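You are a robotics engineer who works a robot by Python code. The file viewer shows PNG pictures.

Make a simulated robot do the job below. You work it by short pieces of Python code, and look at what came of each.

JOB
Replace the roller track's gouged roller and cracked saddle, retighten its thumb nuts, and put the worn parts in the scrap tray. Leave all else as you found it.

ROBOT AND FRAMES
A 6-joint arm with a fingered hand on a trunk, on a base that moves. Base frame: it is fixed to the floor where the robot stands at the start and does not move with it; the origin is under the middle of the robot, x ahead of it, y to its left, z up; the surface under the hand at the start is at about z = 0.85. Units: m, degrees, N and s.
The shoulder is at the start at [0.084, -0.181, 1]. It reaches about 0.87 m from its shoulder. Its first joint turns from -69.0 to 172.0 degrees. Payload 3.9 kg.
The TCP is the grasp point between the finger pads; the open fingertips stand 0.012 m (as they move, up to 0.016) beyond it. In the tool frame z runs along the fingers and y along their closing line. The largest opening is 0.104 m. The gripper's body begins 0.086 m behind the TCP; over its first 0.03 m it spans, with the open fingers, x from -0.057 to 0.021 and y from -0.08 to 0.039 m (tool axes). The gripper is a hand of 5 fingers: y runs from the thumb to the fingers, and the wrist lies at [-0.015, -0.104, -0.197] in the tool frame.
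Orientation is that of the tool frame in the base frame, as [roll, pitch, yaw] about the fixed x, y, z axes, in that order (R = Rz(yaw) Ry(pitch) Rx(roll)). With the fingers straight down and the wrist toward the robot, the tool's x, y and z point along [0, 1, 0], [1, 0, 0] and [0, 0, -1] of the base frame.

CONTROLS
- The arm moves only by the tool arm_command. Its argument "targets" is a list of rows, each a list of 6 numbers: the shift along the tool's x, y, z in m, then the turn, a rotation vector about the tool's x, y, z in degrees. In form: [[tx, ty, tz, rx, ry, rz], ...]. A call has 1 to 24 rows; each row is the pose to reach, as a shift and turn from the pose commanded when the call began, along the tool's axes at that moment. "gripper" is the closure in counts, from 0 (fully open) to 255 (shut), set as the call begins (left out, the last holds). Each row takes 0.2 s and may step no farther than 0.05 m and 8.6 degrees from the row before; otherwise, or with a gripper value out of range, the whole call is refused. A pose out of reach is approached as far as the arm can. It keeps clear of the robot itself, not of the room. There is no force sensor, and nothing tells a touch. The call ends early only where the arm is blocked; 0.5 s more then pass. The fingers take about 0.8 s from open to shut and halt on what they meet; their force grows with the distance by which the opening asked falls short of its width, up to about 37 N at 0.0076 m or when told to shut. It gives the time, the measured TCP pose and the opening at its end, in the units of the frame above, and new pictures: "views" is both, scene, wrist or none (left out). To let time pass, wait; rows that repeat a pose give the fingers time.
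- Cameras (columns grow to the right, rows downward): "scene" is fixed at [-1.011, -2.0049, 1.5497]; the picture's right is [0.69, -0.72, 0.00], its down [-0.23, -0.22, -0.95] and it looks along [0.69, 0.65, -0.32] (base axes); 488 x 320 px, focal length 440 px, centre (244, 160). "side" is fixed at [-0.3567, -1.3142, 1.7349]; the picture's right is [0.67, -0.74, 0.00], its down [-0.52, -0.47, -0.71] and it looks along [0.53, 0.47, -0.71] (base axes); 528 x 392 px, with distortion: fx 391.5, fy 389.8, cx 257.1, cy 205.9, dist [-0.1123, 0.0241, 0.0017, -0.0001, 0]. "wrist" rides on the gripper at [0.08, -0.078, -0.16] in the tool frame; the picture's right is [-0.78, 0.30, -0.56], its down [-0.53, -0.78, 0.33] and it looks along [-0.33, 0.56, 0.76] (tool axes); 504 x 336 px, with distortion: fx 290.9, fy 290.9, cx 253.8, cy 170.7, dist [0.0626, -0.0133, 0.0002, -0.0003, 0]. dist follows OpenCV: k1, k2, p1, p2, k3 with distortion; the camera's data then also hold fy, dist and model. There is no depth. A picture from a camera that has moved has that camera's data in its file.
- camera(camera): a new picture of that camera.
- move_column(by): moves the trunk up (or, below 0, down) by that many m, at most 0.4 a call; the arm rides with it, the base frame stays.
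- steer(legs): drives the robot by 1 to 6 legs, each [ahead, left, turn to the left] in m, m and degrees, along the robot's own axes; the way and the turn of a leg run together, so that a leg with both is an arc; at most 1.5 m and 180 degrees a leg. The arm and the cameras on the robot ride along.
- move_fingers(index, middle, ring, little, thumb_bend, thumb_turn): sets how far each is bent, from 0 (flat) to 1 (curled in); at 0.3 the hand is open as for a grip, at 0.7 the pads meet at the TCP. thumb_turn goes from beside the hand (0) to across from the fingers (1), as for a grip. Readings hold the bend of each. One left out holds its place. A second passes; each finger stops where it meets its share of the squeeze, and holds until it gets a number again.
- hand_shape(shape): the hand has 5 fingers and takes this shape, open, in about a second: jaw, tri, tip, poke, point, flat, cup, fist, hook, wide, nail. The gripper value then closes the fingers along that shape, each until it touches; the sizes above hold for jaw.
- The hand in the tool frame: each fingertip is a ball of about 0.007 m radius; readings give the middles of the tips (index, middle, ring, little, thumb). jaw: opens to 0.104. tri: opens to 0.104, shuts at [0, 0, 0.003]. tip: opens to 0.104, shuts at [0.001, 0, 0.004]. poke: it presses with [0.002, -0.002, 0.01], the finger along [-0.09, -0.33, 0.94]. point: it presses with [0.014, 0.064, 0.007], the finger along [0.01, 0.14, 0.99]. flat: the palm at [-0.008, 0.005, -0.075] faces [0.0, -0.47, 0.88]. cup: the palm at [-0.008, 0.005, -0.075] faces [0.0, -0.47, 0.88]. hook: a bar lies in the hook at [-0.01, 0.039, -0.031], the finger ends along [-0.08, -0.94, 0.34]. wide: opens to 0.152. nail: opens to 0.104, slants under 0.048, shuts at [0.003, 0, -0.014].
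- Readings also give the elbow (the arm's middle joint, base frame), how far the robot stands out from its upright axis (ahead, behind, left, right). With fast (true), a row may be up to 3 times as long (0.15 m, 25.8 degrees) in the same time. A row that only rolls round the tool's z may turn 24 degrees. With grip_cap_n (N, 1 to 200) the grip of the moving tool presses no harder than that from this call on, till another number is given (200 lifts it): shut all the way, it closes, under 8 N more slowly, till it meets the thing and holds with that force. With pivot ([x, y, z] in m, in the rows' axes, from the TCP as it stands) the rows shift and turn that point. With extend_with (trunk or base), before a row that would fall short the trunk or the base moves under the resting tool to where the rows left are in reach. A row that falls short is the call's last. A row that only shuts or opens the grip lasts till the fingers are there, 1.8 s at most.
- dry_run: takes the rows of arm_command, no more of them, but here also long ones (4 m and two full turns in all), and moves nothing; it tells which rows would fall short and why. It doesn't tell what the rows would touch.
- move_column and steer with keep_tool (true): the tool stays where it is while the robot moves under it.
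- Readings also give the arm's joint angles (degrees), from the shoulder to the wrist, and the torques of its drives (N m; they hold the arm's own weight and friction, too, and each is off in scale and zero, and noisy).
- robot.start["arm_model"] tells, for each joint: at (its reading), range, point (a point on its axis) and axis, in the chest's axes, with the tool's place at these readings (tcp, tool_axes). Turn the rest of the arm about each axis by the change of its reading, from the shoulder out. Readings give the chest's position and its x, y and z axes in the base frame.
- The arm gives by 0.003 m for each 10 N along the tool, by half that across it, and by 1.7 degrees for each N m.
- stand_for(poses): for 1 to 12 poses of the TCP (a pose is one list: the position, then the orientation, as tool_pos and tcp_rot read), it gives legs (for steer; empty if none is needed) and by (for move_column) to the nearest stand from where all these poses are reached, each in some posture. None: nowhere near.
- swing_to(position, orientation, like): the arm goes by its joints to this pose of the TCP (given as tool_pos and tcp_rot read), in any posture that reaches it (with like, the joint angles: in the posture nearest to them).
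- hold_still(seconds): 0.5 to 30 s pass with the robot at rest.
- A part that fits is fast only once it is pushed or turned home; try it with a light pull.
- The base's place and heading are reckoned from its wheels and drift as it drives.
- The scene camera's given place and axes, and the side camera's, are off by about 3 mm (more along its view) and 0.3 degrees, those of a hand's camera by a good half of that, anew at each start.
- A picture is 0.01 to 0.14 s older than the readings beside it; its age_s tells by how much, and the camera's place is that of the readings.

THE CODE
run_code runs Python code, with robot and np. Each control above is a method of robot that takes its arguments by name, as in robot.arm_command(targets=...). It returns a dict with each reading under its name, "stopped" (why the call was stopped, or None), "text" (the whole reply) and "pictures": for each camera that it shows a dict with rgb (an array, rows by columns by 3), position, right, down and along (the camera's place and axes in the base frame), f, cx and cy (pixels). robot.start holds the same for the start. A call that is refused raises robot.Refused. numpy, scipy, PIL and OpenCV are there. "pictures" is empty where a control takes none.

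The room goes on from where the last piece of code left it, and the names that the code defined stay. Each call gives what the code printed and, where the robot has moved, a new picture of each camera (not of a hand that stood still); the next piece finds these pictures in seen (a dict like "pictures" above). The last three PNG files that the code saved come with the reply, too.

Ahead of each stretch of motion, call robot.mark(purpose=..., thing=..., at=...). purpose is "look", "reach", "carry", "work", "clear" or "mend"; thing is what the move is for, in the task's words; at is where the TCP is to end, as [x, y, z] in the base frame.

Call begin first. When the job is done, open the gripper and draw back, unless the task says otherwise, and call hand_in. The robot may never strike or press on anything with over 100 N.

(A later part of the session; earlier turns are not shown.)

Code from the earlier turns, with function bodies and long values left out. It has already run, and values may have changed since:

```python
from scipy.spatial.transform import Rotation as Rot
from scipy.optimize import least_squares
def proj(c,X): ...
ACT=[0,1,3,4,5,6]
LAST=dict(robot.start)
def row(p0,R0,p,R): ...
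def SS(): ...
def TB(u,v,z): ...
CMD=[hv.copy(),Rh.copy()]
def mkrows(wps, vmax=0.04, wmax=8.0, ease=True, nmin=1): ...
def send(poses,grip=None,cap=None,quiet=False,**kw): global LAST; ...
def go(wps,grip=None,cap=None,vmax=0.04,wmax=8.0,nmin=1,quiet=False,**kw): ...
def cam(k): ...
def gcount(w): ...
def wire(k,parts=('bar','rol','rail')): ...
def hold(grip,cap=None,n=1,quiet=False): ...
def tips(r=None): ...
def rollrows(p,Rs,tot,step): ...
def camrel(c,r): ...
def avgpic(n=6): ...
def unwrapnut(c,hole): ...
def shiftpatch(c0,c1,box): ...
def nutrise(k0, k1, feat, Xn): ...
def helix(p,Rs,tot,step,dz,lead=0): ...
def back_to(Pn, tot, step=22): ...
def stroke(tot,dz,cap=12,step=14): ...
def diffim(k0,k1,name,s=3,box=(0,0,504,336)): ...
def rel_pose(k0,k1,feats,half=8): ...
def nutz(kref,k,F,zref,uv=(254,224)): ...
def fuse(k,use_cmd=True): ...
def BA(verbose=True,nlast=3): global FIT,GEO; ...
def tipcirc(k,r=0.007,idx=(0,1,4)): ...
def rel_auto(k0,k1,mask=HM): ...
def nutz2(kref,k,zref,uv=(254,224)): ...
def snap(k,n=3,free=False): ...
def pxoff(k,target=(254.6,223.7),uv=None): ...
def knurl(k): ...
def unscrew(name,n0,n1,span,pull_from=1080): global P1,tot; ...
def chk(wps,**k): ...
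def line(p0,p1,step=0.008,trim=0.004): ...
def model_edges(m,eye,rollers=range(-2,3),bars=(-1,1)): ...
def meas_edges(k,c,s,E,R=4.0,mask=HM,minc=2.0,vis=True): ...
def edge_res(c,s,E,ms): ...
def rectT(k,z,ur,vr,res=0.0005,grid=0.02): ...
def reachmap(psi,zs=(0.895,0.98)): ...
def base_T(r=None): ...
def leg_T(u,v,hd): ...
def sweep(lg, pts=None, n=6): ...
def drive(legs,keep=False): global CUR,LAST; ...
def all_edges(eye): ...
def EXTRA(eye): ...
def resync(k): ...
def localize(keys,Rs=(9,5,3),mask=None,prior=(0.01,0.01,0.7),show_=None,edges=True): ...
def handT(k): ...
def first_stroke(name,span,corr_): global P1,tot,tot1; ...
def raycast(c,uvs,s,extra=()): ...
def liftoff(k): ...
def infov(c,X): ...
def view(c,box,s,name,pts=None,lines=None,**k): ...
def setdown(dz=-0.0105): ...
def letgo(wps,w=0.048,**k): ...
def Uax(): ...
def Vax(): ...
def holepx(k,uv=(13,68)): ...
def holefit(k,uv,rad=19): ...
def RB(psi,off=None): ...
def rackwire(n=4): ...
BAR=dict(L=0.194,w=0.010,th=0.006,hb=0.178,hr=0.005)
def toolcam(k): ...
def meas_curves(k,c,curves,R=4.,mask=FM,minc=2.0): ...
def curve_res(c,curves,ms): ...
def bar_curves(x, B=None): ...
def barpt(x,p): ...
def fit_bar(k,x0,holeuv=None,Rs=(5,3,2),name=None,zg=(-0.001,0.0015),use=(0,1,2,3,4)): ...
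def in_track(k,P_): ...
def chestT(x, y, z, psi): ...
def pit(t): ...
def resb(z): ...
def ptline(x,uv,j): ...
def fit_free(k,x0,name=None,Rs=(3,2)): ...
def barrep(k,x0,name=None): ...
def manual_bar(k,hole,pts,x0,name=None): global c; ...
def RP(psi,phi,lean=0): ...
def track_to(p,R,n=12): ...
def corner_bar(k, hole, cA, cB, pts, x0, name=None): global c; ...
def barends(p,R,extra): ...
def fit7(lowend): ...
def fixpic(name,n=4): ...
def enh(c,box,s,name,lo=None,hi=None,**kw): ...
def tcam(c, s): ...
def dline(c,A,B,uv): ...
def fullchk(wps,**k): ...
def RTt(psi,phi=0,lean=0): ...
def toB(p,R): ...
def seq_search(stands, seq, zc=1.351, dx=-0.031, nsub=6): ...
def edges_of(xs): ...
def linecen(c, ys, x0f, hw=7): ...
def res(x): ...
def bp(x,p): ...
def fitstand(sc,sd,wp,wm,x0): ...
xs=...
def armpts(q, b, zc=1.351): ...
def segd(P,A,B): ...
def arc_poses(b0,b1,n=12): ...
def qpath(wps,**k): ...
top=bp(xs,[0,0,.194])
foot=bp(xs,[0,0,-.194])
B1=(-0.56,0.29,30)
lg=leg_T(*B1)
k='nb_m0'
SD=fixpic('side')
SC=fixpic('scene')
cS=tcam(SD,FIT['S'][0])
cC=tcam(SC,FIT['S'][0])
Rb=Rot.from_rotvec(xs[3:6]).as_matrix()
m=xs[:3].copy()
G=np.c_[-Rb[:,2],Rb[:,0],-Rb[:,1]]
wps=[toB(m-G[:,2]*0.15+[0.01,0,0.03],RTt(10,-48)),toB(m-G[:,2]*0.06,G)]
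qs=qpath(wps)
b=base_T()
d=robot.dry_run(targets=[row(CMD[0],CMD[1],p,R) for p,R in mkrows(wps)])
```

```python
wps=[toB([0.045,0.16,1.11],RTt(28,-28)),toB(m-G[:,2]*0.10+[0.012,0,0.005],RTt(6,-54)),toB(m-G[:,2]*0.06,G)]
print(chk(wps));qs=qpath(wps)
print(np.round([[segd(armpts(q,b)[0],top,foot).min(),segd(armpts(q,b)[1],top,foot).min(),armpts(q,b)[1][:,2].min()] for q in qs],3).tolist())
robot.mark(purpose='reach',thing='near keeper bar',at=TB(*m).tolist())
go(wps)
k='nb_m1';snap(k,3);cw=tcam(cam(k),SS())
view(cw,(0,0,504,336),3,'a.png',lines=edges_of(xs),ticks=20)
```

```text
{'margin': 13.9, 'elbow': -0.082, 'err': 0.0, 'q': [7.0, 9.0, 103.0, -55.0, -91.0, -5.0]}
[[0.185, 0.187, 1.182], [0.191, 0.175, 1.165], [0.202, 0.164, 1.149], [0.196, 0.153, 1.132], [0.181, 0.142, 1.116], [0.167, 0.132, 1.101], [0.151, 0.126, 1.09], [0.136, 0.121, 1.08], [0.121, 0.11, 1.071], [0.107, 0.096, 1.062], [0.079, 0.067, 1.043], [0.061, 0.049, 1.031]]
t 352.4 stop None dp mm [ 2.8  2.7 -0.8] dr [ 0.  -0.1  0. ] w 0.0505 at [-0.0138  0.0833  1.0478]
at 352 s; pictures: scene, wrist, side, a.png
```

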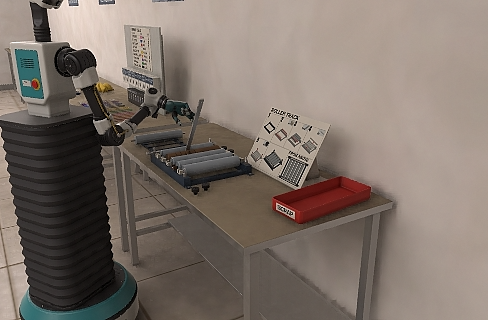

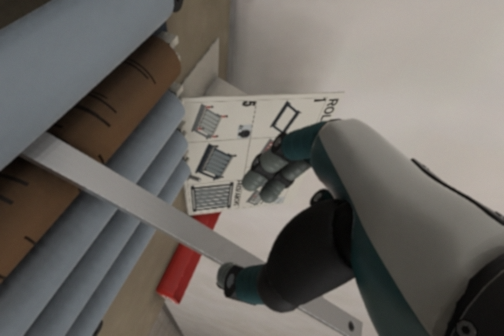

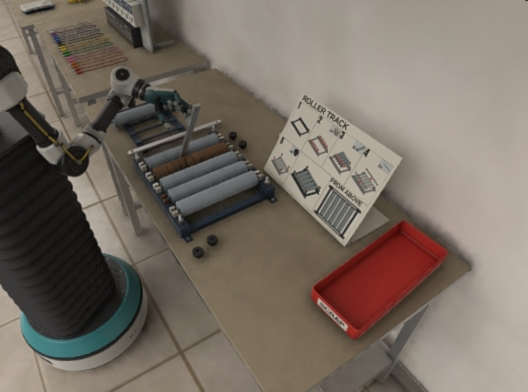

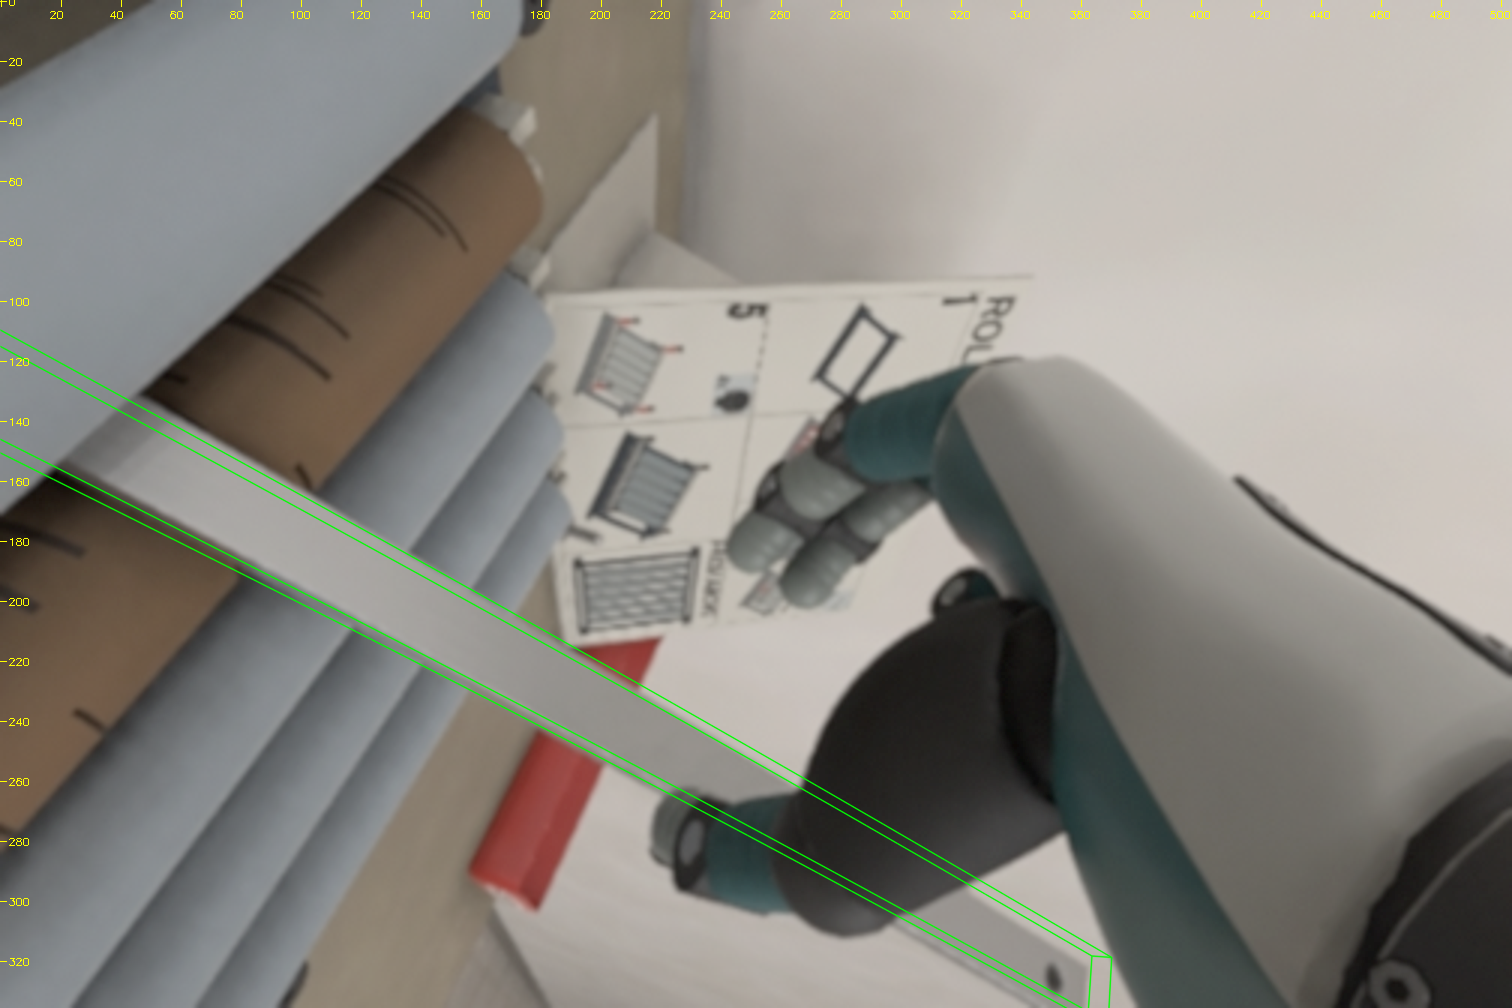

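```python
ph,Rh=handT(k)
def xs2tool(xs,k):
    ph,Rh=handT(k);Rb=Rot.from_rotvec(xs[3:6]).as_matrix();Gb=np.c_[-Rb[:,2],Rb[:,0],-Rb[:,1]]
    return np.r_[(xs[:3]+0.0038*Rb[:,1]-ph)@Rh,Rot.from_matrix(Rh.T@Gb).as_euler('xyz',degrees=True)]
x0=xs2tool(xs,k);print('pred',np.round(x0*[1e3,1e3,1e3,1,1,1],2))
BAR0=dict(BAR);BAR.update(L=-0.194,hb=-0.178)
c=toolcam(k)
def res(x): return np.r_[proj(c,barpt(x,[-0.178,0,0]))[0]-[351,325],[ptline(x,np.array(uv),j) for uv,j in [((60,137.5),0),((200,221.3),0),((262,259.5),0),((340,308.5),0),((80,190),2),((190,250),2),((310,314),2)]],(x-x0)/np.array([.004,.004,.003,2,0.7,2])]
f=least_squares(res,x0,x_scale=[.001]*3+[.3]*3);print(np.round(f.x*[1e3,1e3,1e3,1,1,1],2),f.fun.round(1))
xm=fit_free(k,f.x,'a.png',Rs=(2.5,2))
BAR.update(BAR0)
print(np.round(in_track(k,[barpt(xm,[s*0.194,0,0.004]) for s in (1,-1)]),4))
```

```text
pred [-1.46 -1.88 58.09  0.   -0.05 -0.13]
[ 2.79 -2.41 60.1   0.14  0.88  0.97] [ 0.2  0.3  1.5  0.3 -0.4 -1.4 -1.  -1.3  2.   1.1 -0.1  0.7  0.1  1.3  0.6]
bar [-7.32 -1.17 65.38 -2.24  2.06  0.73] sd [3.37 0.49 1.59 1.3  0.7  0.25] n 142
[[-0.0203  0.1175  0.8546]
 [-0.0091 -0.0815  1.1876]]
at 352 s; pictures: a.png
```

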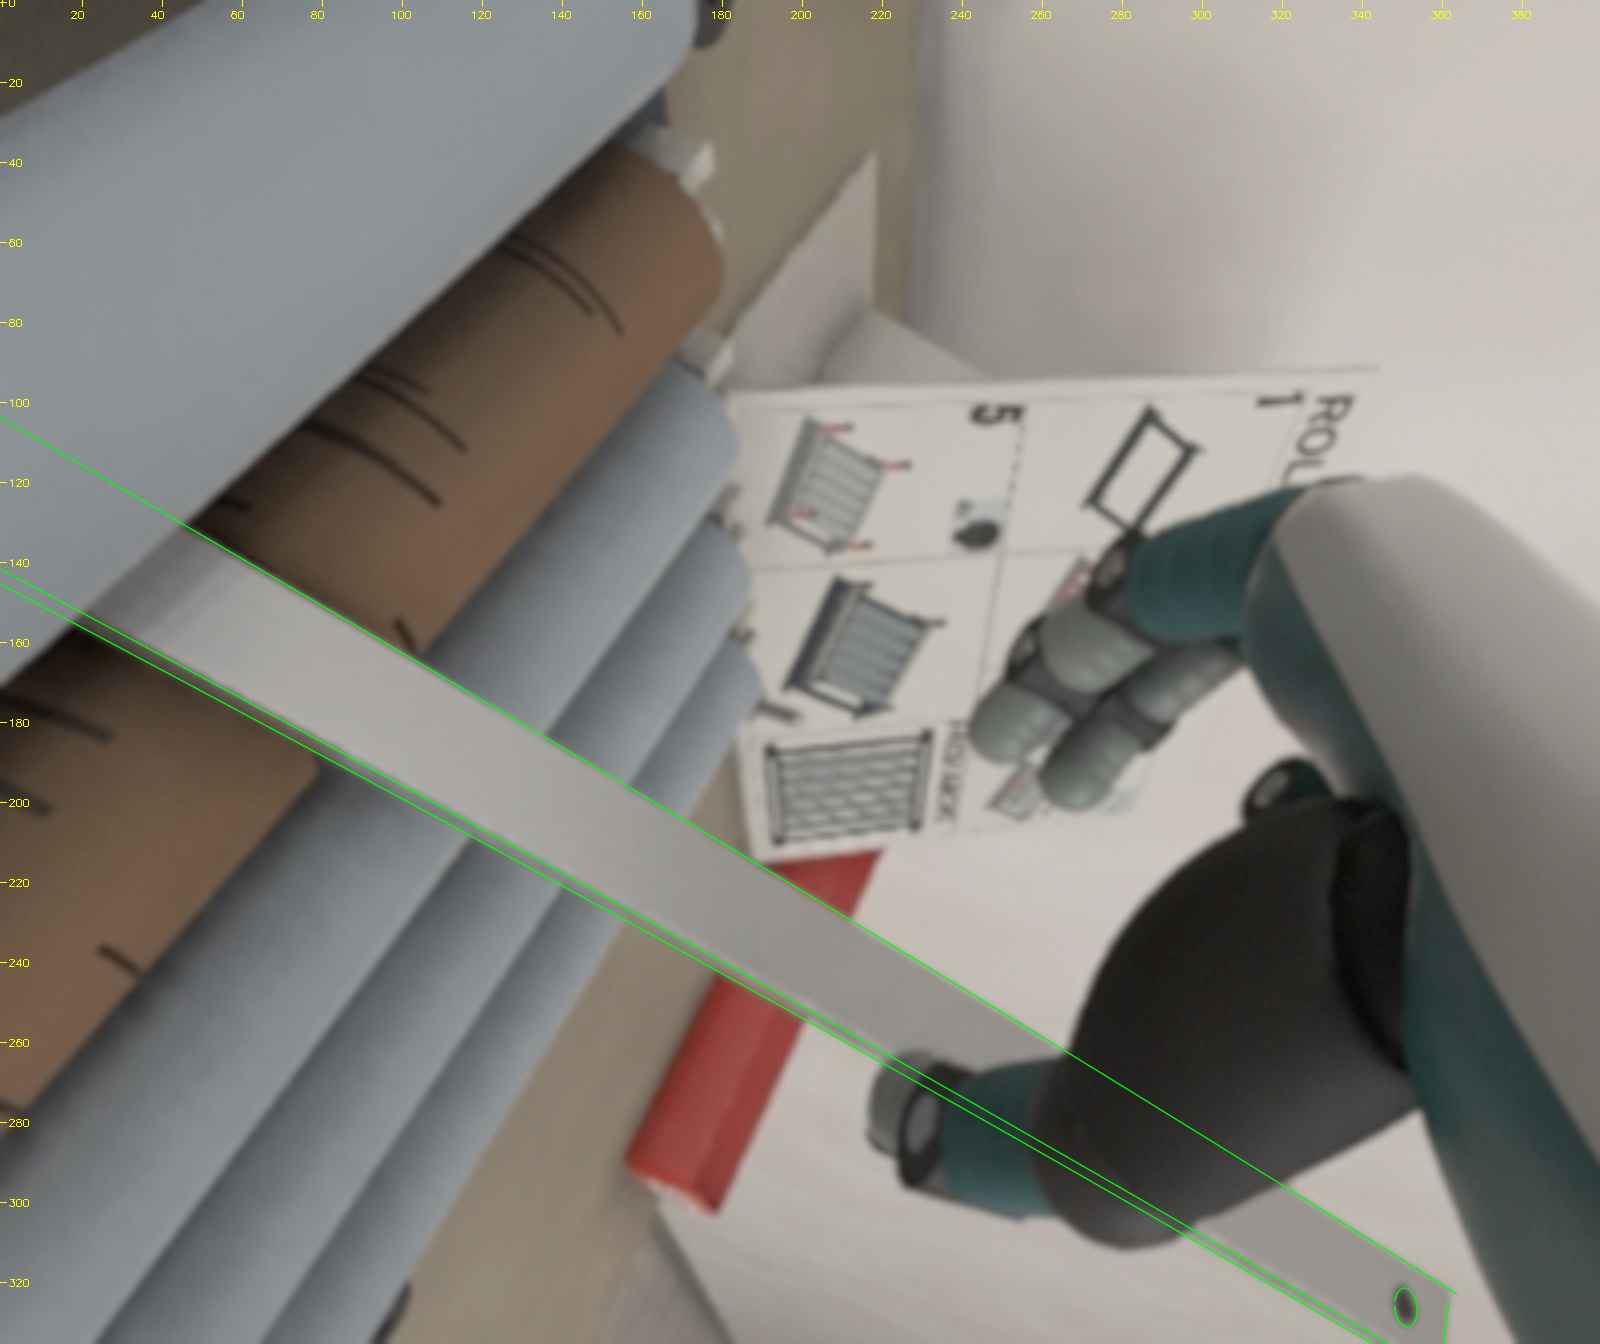

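```python
def rel_move(x,want):
    # commanded pose after which a thing now at x (tool frame) lies at 'want'
    Rx=Rot.from_euler('xyz',x[3:6],degrees=True).as_matrix();Rw=Rot.from_euler('xyz',want[3:6],degrees=True).as_matrix();dR=Rx@Rw.T
    return CMD[0]+CMD[1]@(np.array(x[:3])-dR@np.array(want[:3])),CMD[1]@dR
xe=np.array([-0.001,-0.0017,0.0625,0,1.4,0.8])
p,R=rel_move(xe,[-0.002,0,0.001,0,0,0])
go([(p,R)],vmax=0.02)
k2='nb_m2';snap(k2,3)
BAR.update(L=-0.194,hb=-0.178)
c=toolcam(k2);x0=np.array([-0.002,0,0.001,0,0,0.]);view(c,(0,0,400,336),4,'a.png',lines=bar_curves(x0),ticks=20)
xm2=fit_free(k2,x0,'b.png',Rs=(4,2.5,2))
BAR.update(BAR0)
print(np.round(in_track(k2,[barpt(xm2,[s*0.194,0,0.004]) for s in (1,-1)]),4))
```

```text
t 353.8 stop None dp mm [3.1 1.  0.3] dr [ 0.3 -0.2 -0.3] w 0.0505 at [-0.0148  0.0283  1.0186]
bar [-1.92  0.72  6.27 -1.92  2.4  -1.02] sd [10.    1.02  2.42  0.91  1.42  0.6 ] n 102
[[-0.0222  0.1228  0.8518]
 [-0.0054 -0.0871  1.1776]]
at 354 s; pictures: scene, wrist, side, a.png, b.png
```

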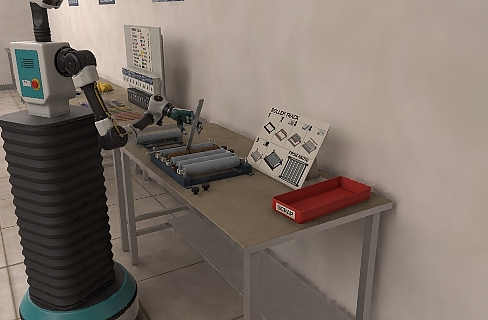

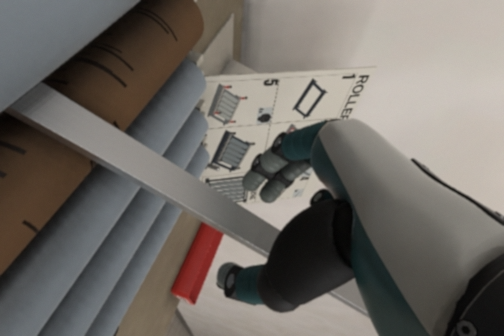

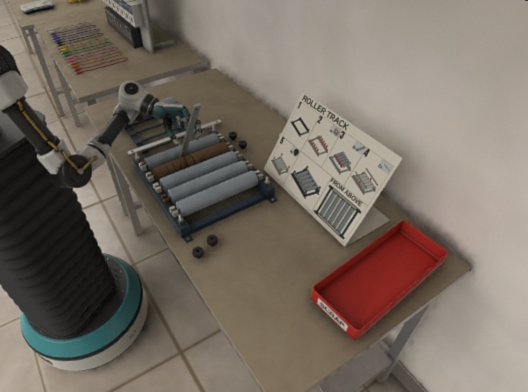

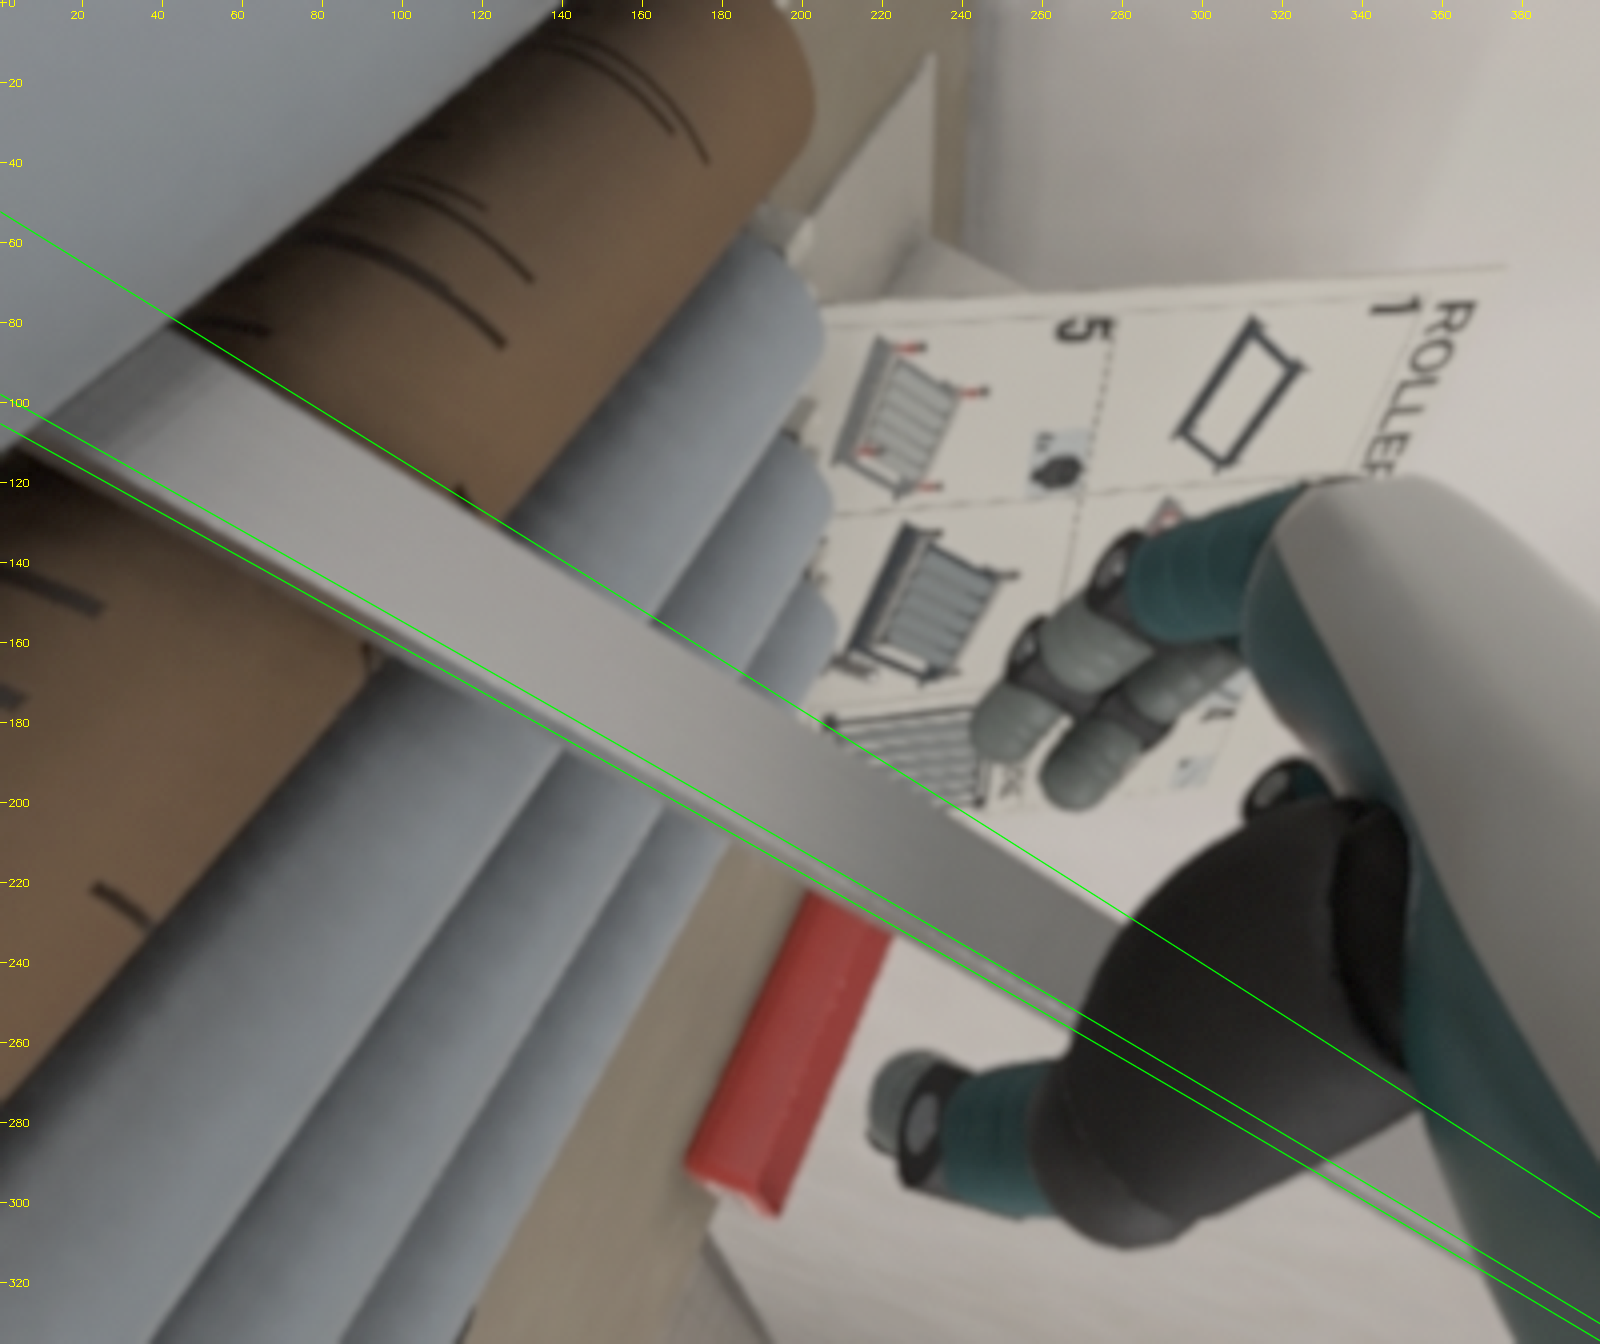

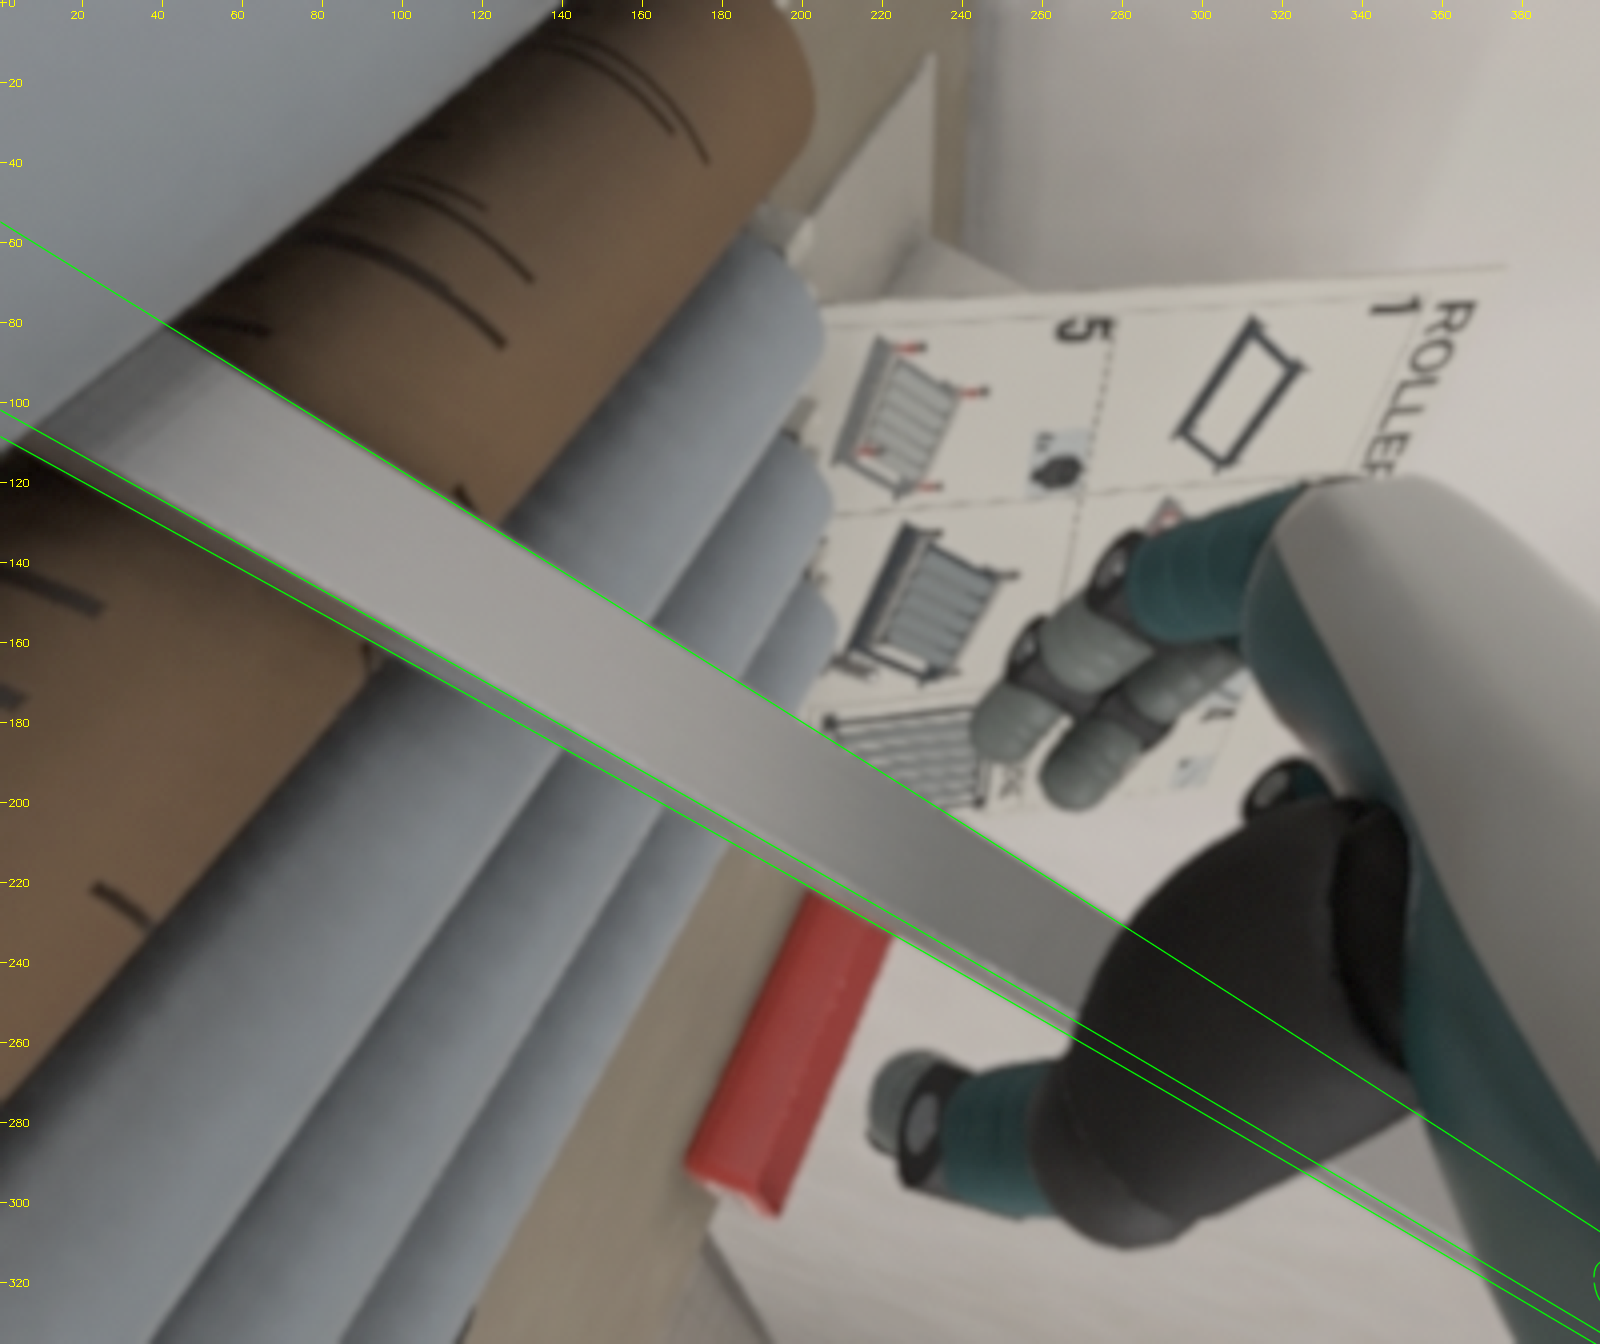

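```python
s_before=SS().copy()
localize(['nb_m0','nb_m1','nb_m2'],Rs=(4,3),show_='a.png')
print(handT('nb_m1')[0],handT('nb_m2')[0])
```

```text
stand 6 shift [-0.27 -0.02 -0.04] sd [1.32 0.6  0.14] n [62, 97, 77] med 0.14 pn [[-0.0, 0.0, 0.0], [-0.0, -0.1, -0.1], [0.1, 0.1, -0.5]]
[-0.0137  0.0822  1.0482] [-0.0144  0.0278  1.0178]
at 354 s; pictures: a.png
```

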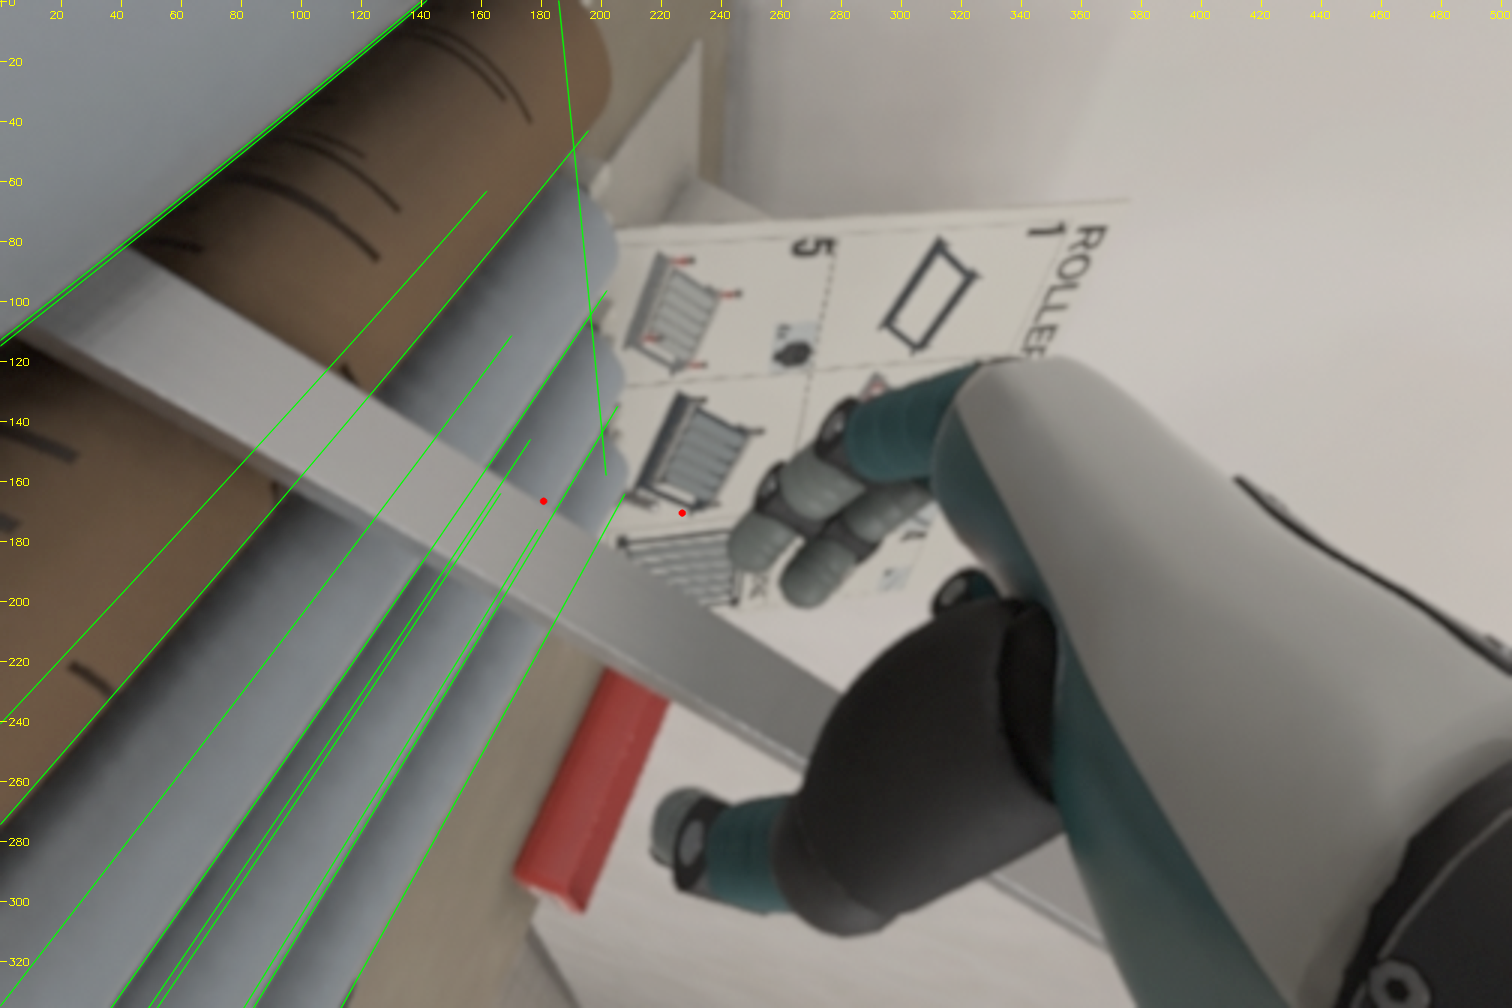

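```python
SDm,SCm=cS,cC   # pictures taken after the drive, with the bar in full view
def curvesT(x,w=0.0101,th=0.0078):
    s=np.linspace(-.14,.19,80);o=np.ones_like(s);t=np.linspace(0,2*np.pi,25)[:-1]
    C=[np.c_[w*o,th/2*o,s],np.c_[-w*o,th/2*o,s],np.c_[-w*o,-th/2*o,s],np.c_[0.0044*np.cos(t),th/2+0*t,0.178+0.0044*np.sin(t)]]
    R=Rot.from_rotvec(x[3:6]).as_matrix();return [c_@R.T+x[:3] for c_ in C]
def tool2xs(x,k):
    ph,Rh=handT(k);Gb=Rh@Rot.from_euler('xyz',x[3:6],degrees=True).as_matrix();Rb=np.c_[Gb[:,1],-Gb[:,2],-Gb[:,0]]
    return np.r_[ph+Rh@x[:3]-0.0038*Rb[:,1],Rot.from_matrix(Rb).as_rotvec()]
cams={kk:tcam(cam(kk),SS()) for kk in ('nb_m1','nb_m2')}
MSs={'nb_m1':meas_curves('nb_m1',cams['nb_m1'],curvesT(tool2xs(xm,'nb_m1')),2),'nb_m2':meas_curves('nb_m2',cams['nb_m2'],curvesT(tool2xs(xm2,'nb_m2')),2)}
for usefix in (1,0):
  for wsd in (0.0001,0.0005):
    def res(x):
        Rb=Rot.from_rotvec(x[3:6]).as_matrix();r=[]
        for j,kk in enumerate(cams):
            c_=dict(cams[kk]);c_['position']=c_['position']+x[8+3*j:11+3*j]
            e=curve_res(c_,curvesT(x,x[6],x[7]),MSs[kk]);r+=list(np.sign(e)*0.5*np.sqrt(np.log1p((e/0.5)**2)))
        n=np.cross(Rb[:,2],[1,0,0]);n/=np.linalg.norm(n)
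        r+=[(min(bp(x,[a,b,-.194])[2] for a in (-.01,.01) for b in (-.004,.004))-0.8475)/0.001,((x[:3]-[0,0.0633,0.8945])@n-0.029)/0.001,Rb[0,1]/0.02,(x[6]-0.0101)/wsd,(x[7]-0.008)/0.0003]+list(x[8:14]/0.0006)
        if usefix: r+=list((proj(SDm,bp(x,[0,-.004,.178]))[0]-[195.9,108.9])/1.0)+list((proj(SCm,bp(x,[0,-.004,.178]))[0]-[201,102])/0.8)
        return np.array(r)
    f=least_squares(res,np.r_[tool2xs(xm,'nb_m1'),0.0101,0.008,np.zeros(6)],x_scale=[.001]*3+[.005]*3+[.0002]*2+[.001]*6)
    xj=f.x;print(np.round(xs2tool(xj,'nb_m2')*[1e3,1e3,1e3,1,1,1],2),(xj[6:]*1e3).round(2),f.fun[-15:].round(1) if usefix else '',bp(xj,[0,0,.194]).round(4))
```

```text
[-1.64 -1.98 -0.95 -1.43 -0.16  0.04] [10.05  7.66 -0.27  0.03  0.13  0.34  0.23  0.12] [ 0.7 -0.4 -1.1 -0.5 -1.1 -0.5  0.   0.2  0.6  0.4  0.2  0.6  1.2 -0.6  2.6] [-0.0113 -0.0732  1.1854]
[-1.46 -2.08 -1.12 -1.63 -0.14  0.02] [10.    7.71 -0.29 -0.01  0.11  0.36  0.19  0.1 ] [ 0.6 -0.2 -1.2 -0.2 -1.  -0.5 -0.   0.2  0.6  0.3  0.2  0.5  1.2 -0.7  2.6] [-0.0114 -0.073   1.1853]
[-1.28 -1.93 -0.56 -1.49  0.05 -0.03] [10.04  7.69 -0.27 -0.09 -0.22  0.27  0.2   0.12]  [-0.011  -0.074   1.1845]
[-1.04 -2.07 -0.79 -1.7   0.06 -0.04] [ 9.99  7.74 -0.28 -0.13 -0.23  0.28  0.17  0.09]  [-0.0111 -0.0737  1.1844]
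at 354 s; pictures: none, as the robot has not moved
```

```python
robot.mark(purpose='mend',thing='near keeper bar',at=(CMD[0]-CMD[1][:,0]*0.1).tolist())
p=CMD[0]+CMD[1]@[0,-0.0016,0];R=CMD[1].copy()
send([(p,R)]*2,grip=gcount(0.03))
hold(255,15,2)
print(LAST['bend'],tips())
k='nb_m3';snap(k,2);c=toolcam(k);view(c,(100,100,350,300),6,'a.png',lines=bar_curves(np.array([-0.0015,0,-0.0008,0,0,0])),ticks=20)
```

```text
t 354.7 stop None dp mm [ 2.9  0.9 -0.5] dr [ 0.1 -0.1 -0.2] w 0.0317 at [-0.0163  0.0282  1.0178]
t 356.1 stop None dp mm [ 3.   1.3 -0.4] dr [ 0.1 -0.1 -0.2] w 0.0147 at [-0.0163  0.0286  1.0179]
[0.65, 0.65, 0.98, 0.99, 0.64, 1.0] [[ 0.0076  0.0143  0.0037]
 [-0.0086  0.014   0.0048]
 [ 0.0003 -0.0165  0.0022]]
at 356 s; pictures: scene, wrist, side, a.png
```

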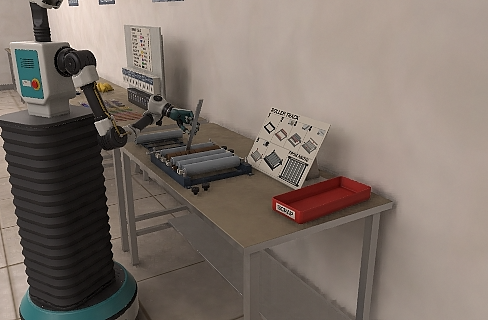

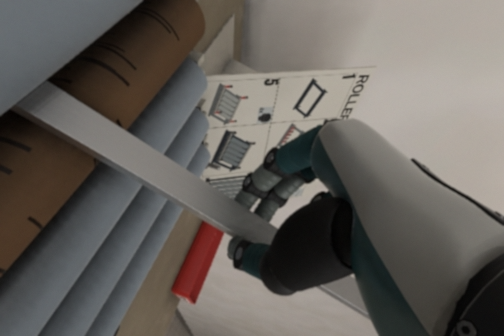

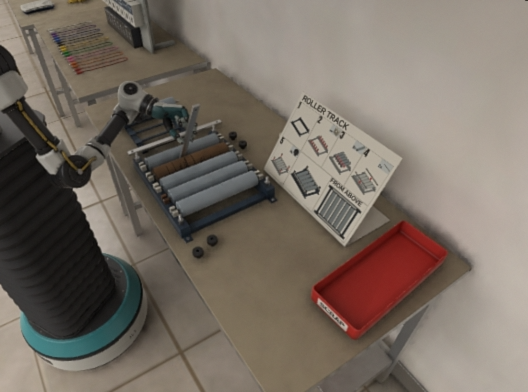

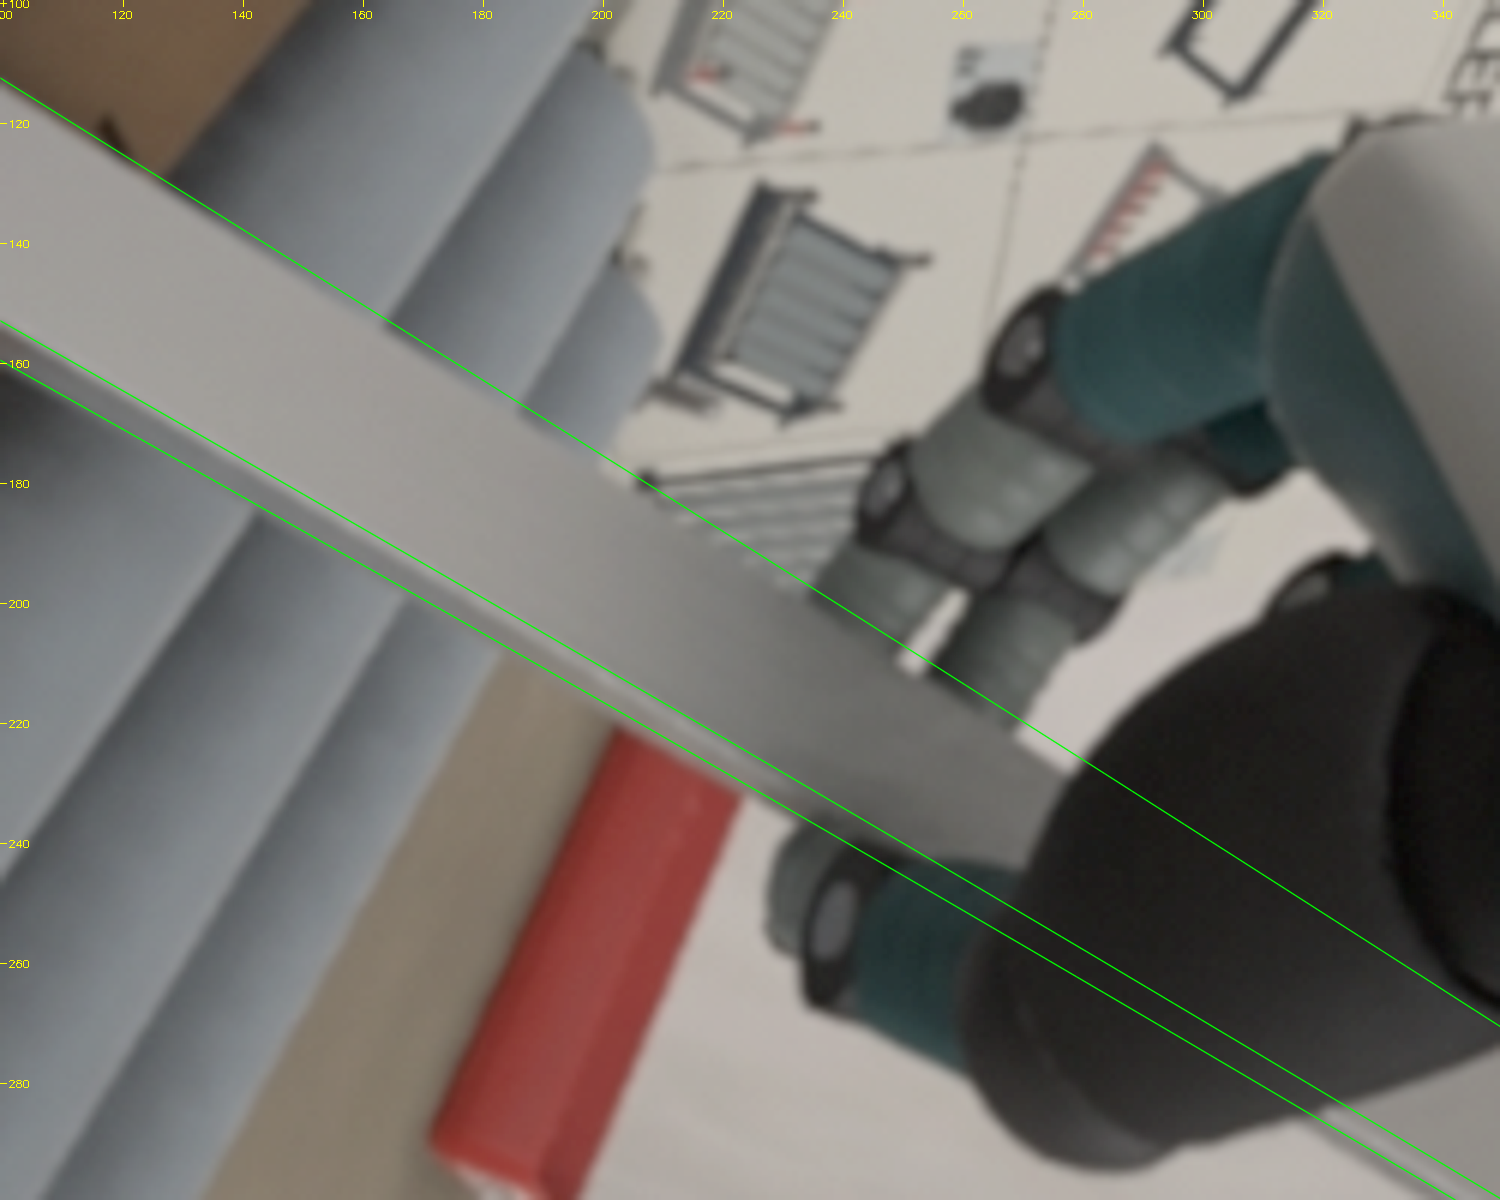

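```python
go([(CMD[0]-CMD[1][:,0]*0.10,CMD[1].copy())],vmax=0.015)
print(LAST['bend'],tips())
k='nb_m4';snap(k,2);c=toolcam(k)
xh=fit_free(k,np.array([-0.0015,-0.001,-0.0008,0,0,0]),'a.png',Rs=(4,2.5,2))
print(np.round(in_track(k,[barpt(xh,[s*0.194,0,0.004]) for s in (1,-1)]),4))
```

```text
t 358.3 stop None dp mm [0.2 0.9 0.2] dr [ 0.3 -0.2 -0.2] w 0.0141 at [-0.0159 -0.0228  1.1049]
[0.65, 0.65, 1.0, 1.0, 0.64, 1.0] [[ 0.0095  0.0142  0.0035]
 [-0.0081  0.0148  0.0043]
 [ 0.0002 -0.0163  0.003 ]]
bar [ -1.59  -3.17  -3.02 -12.75   3.95  -0.49] sd [9.98 1.98 4.67 1.9  2.71 1.17] n 49
[[-0.0239  0.0851  0.9453]
 [-0.0105 -0.1335  1.2656]]
at 358 s; pictures: scene, wrist, side, a.png
```

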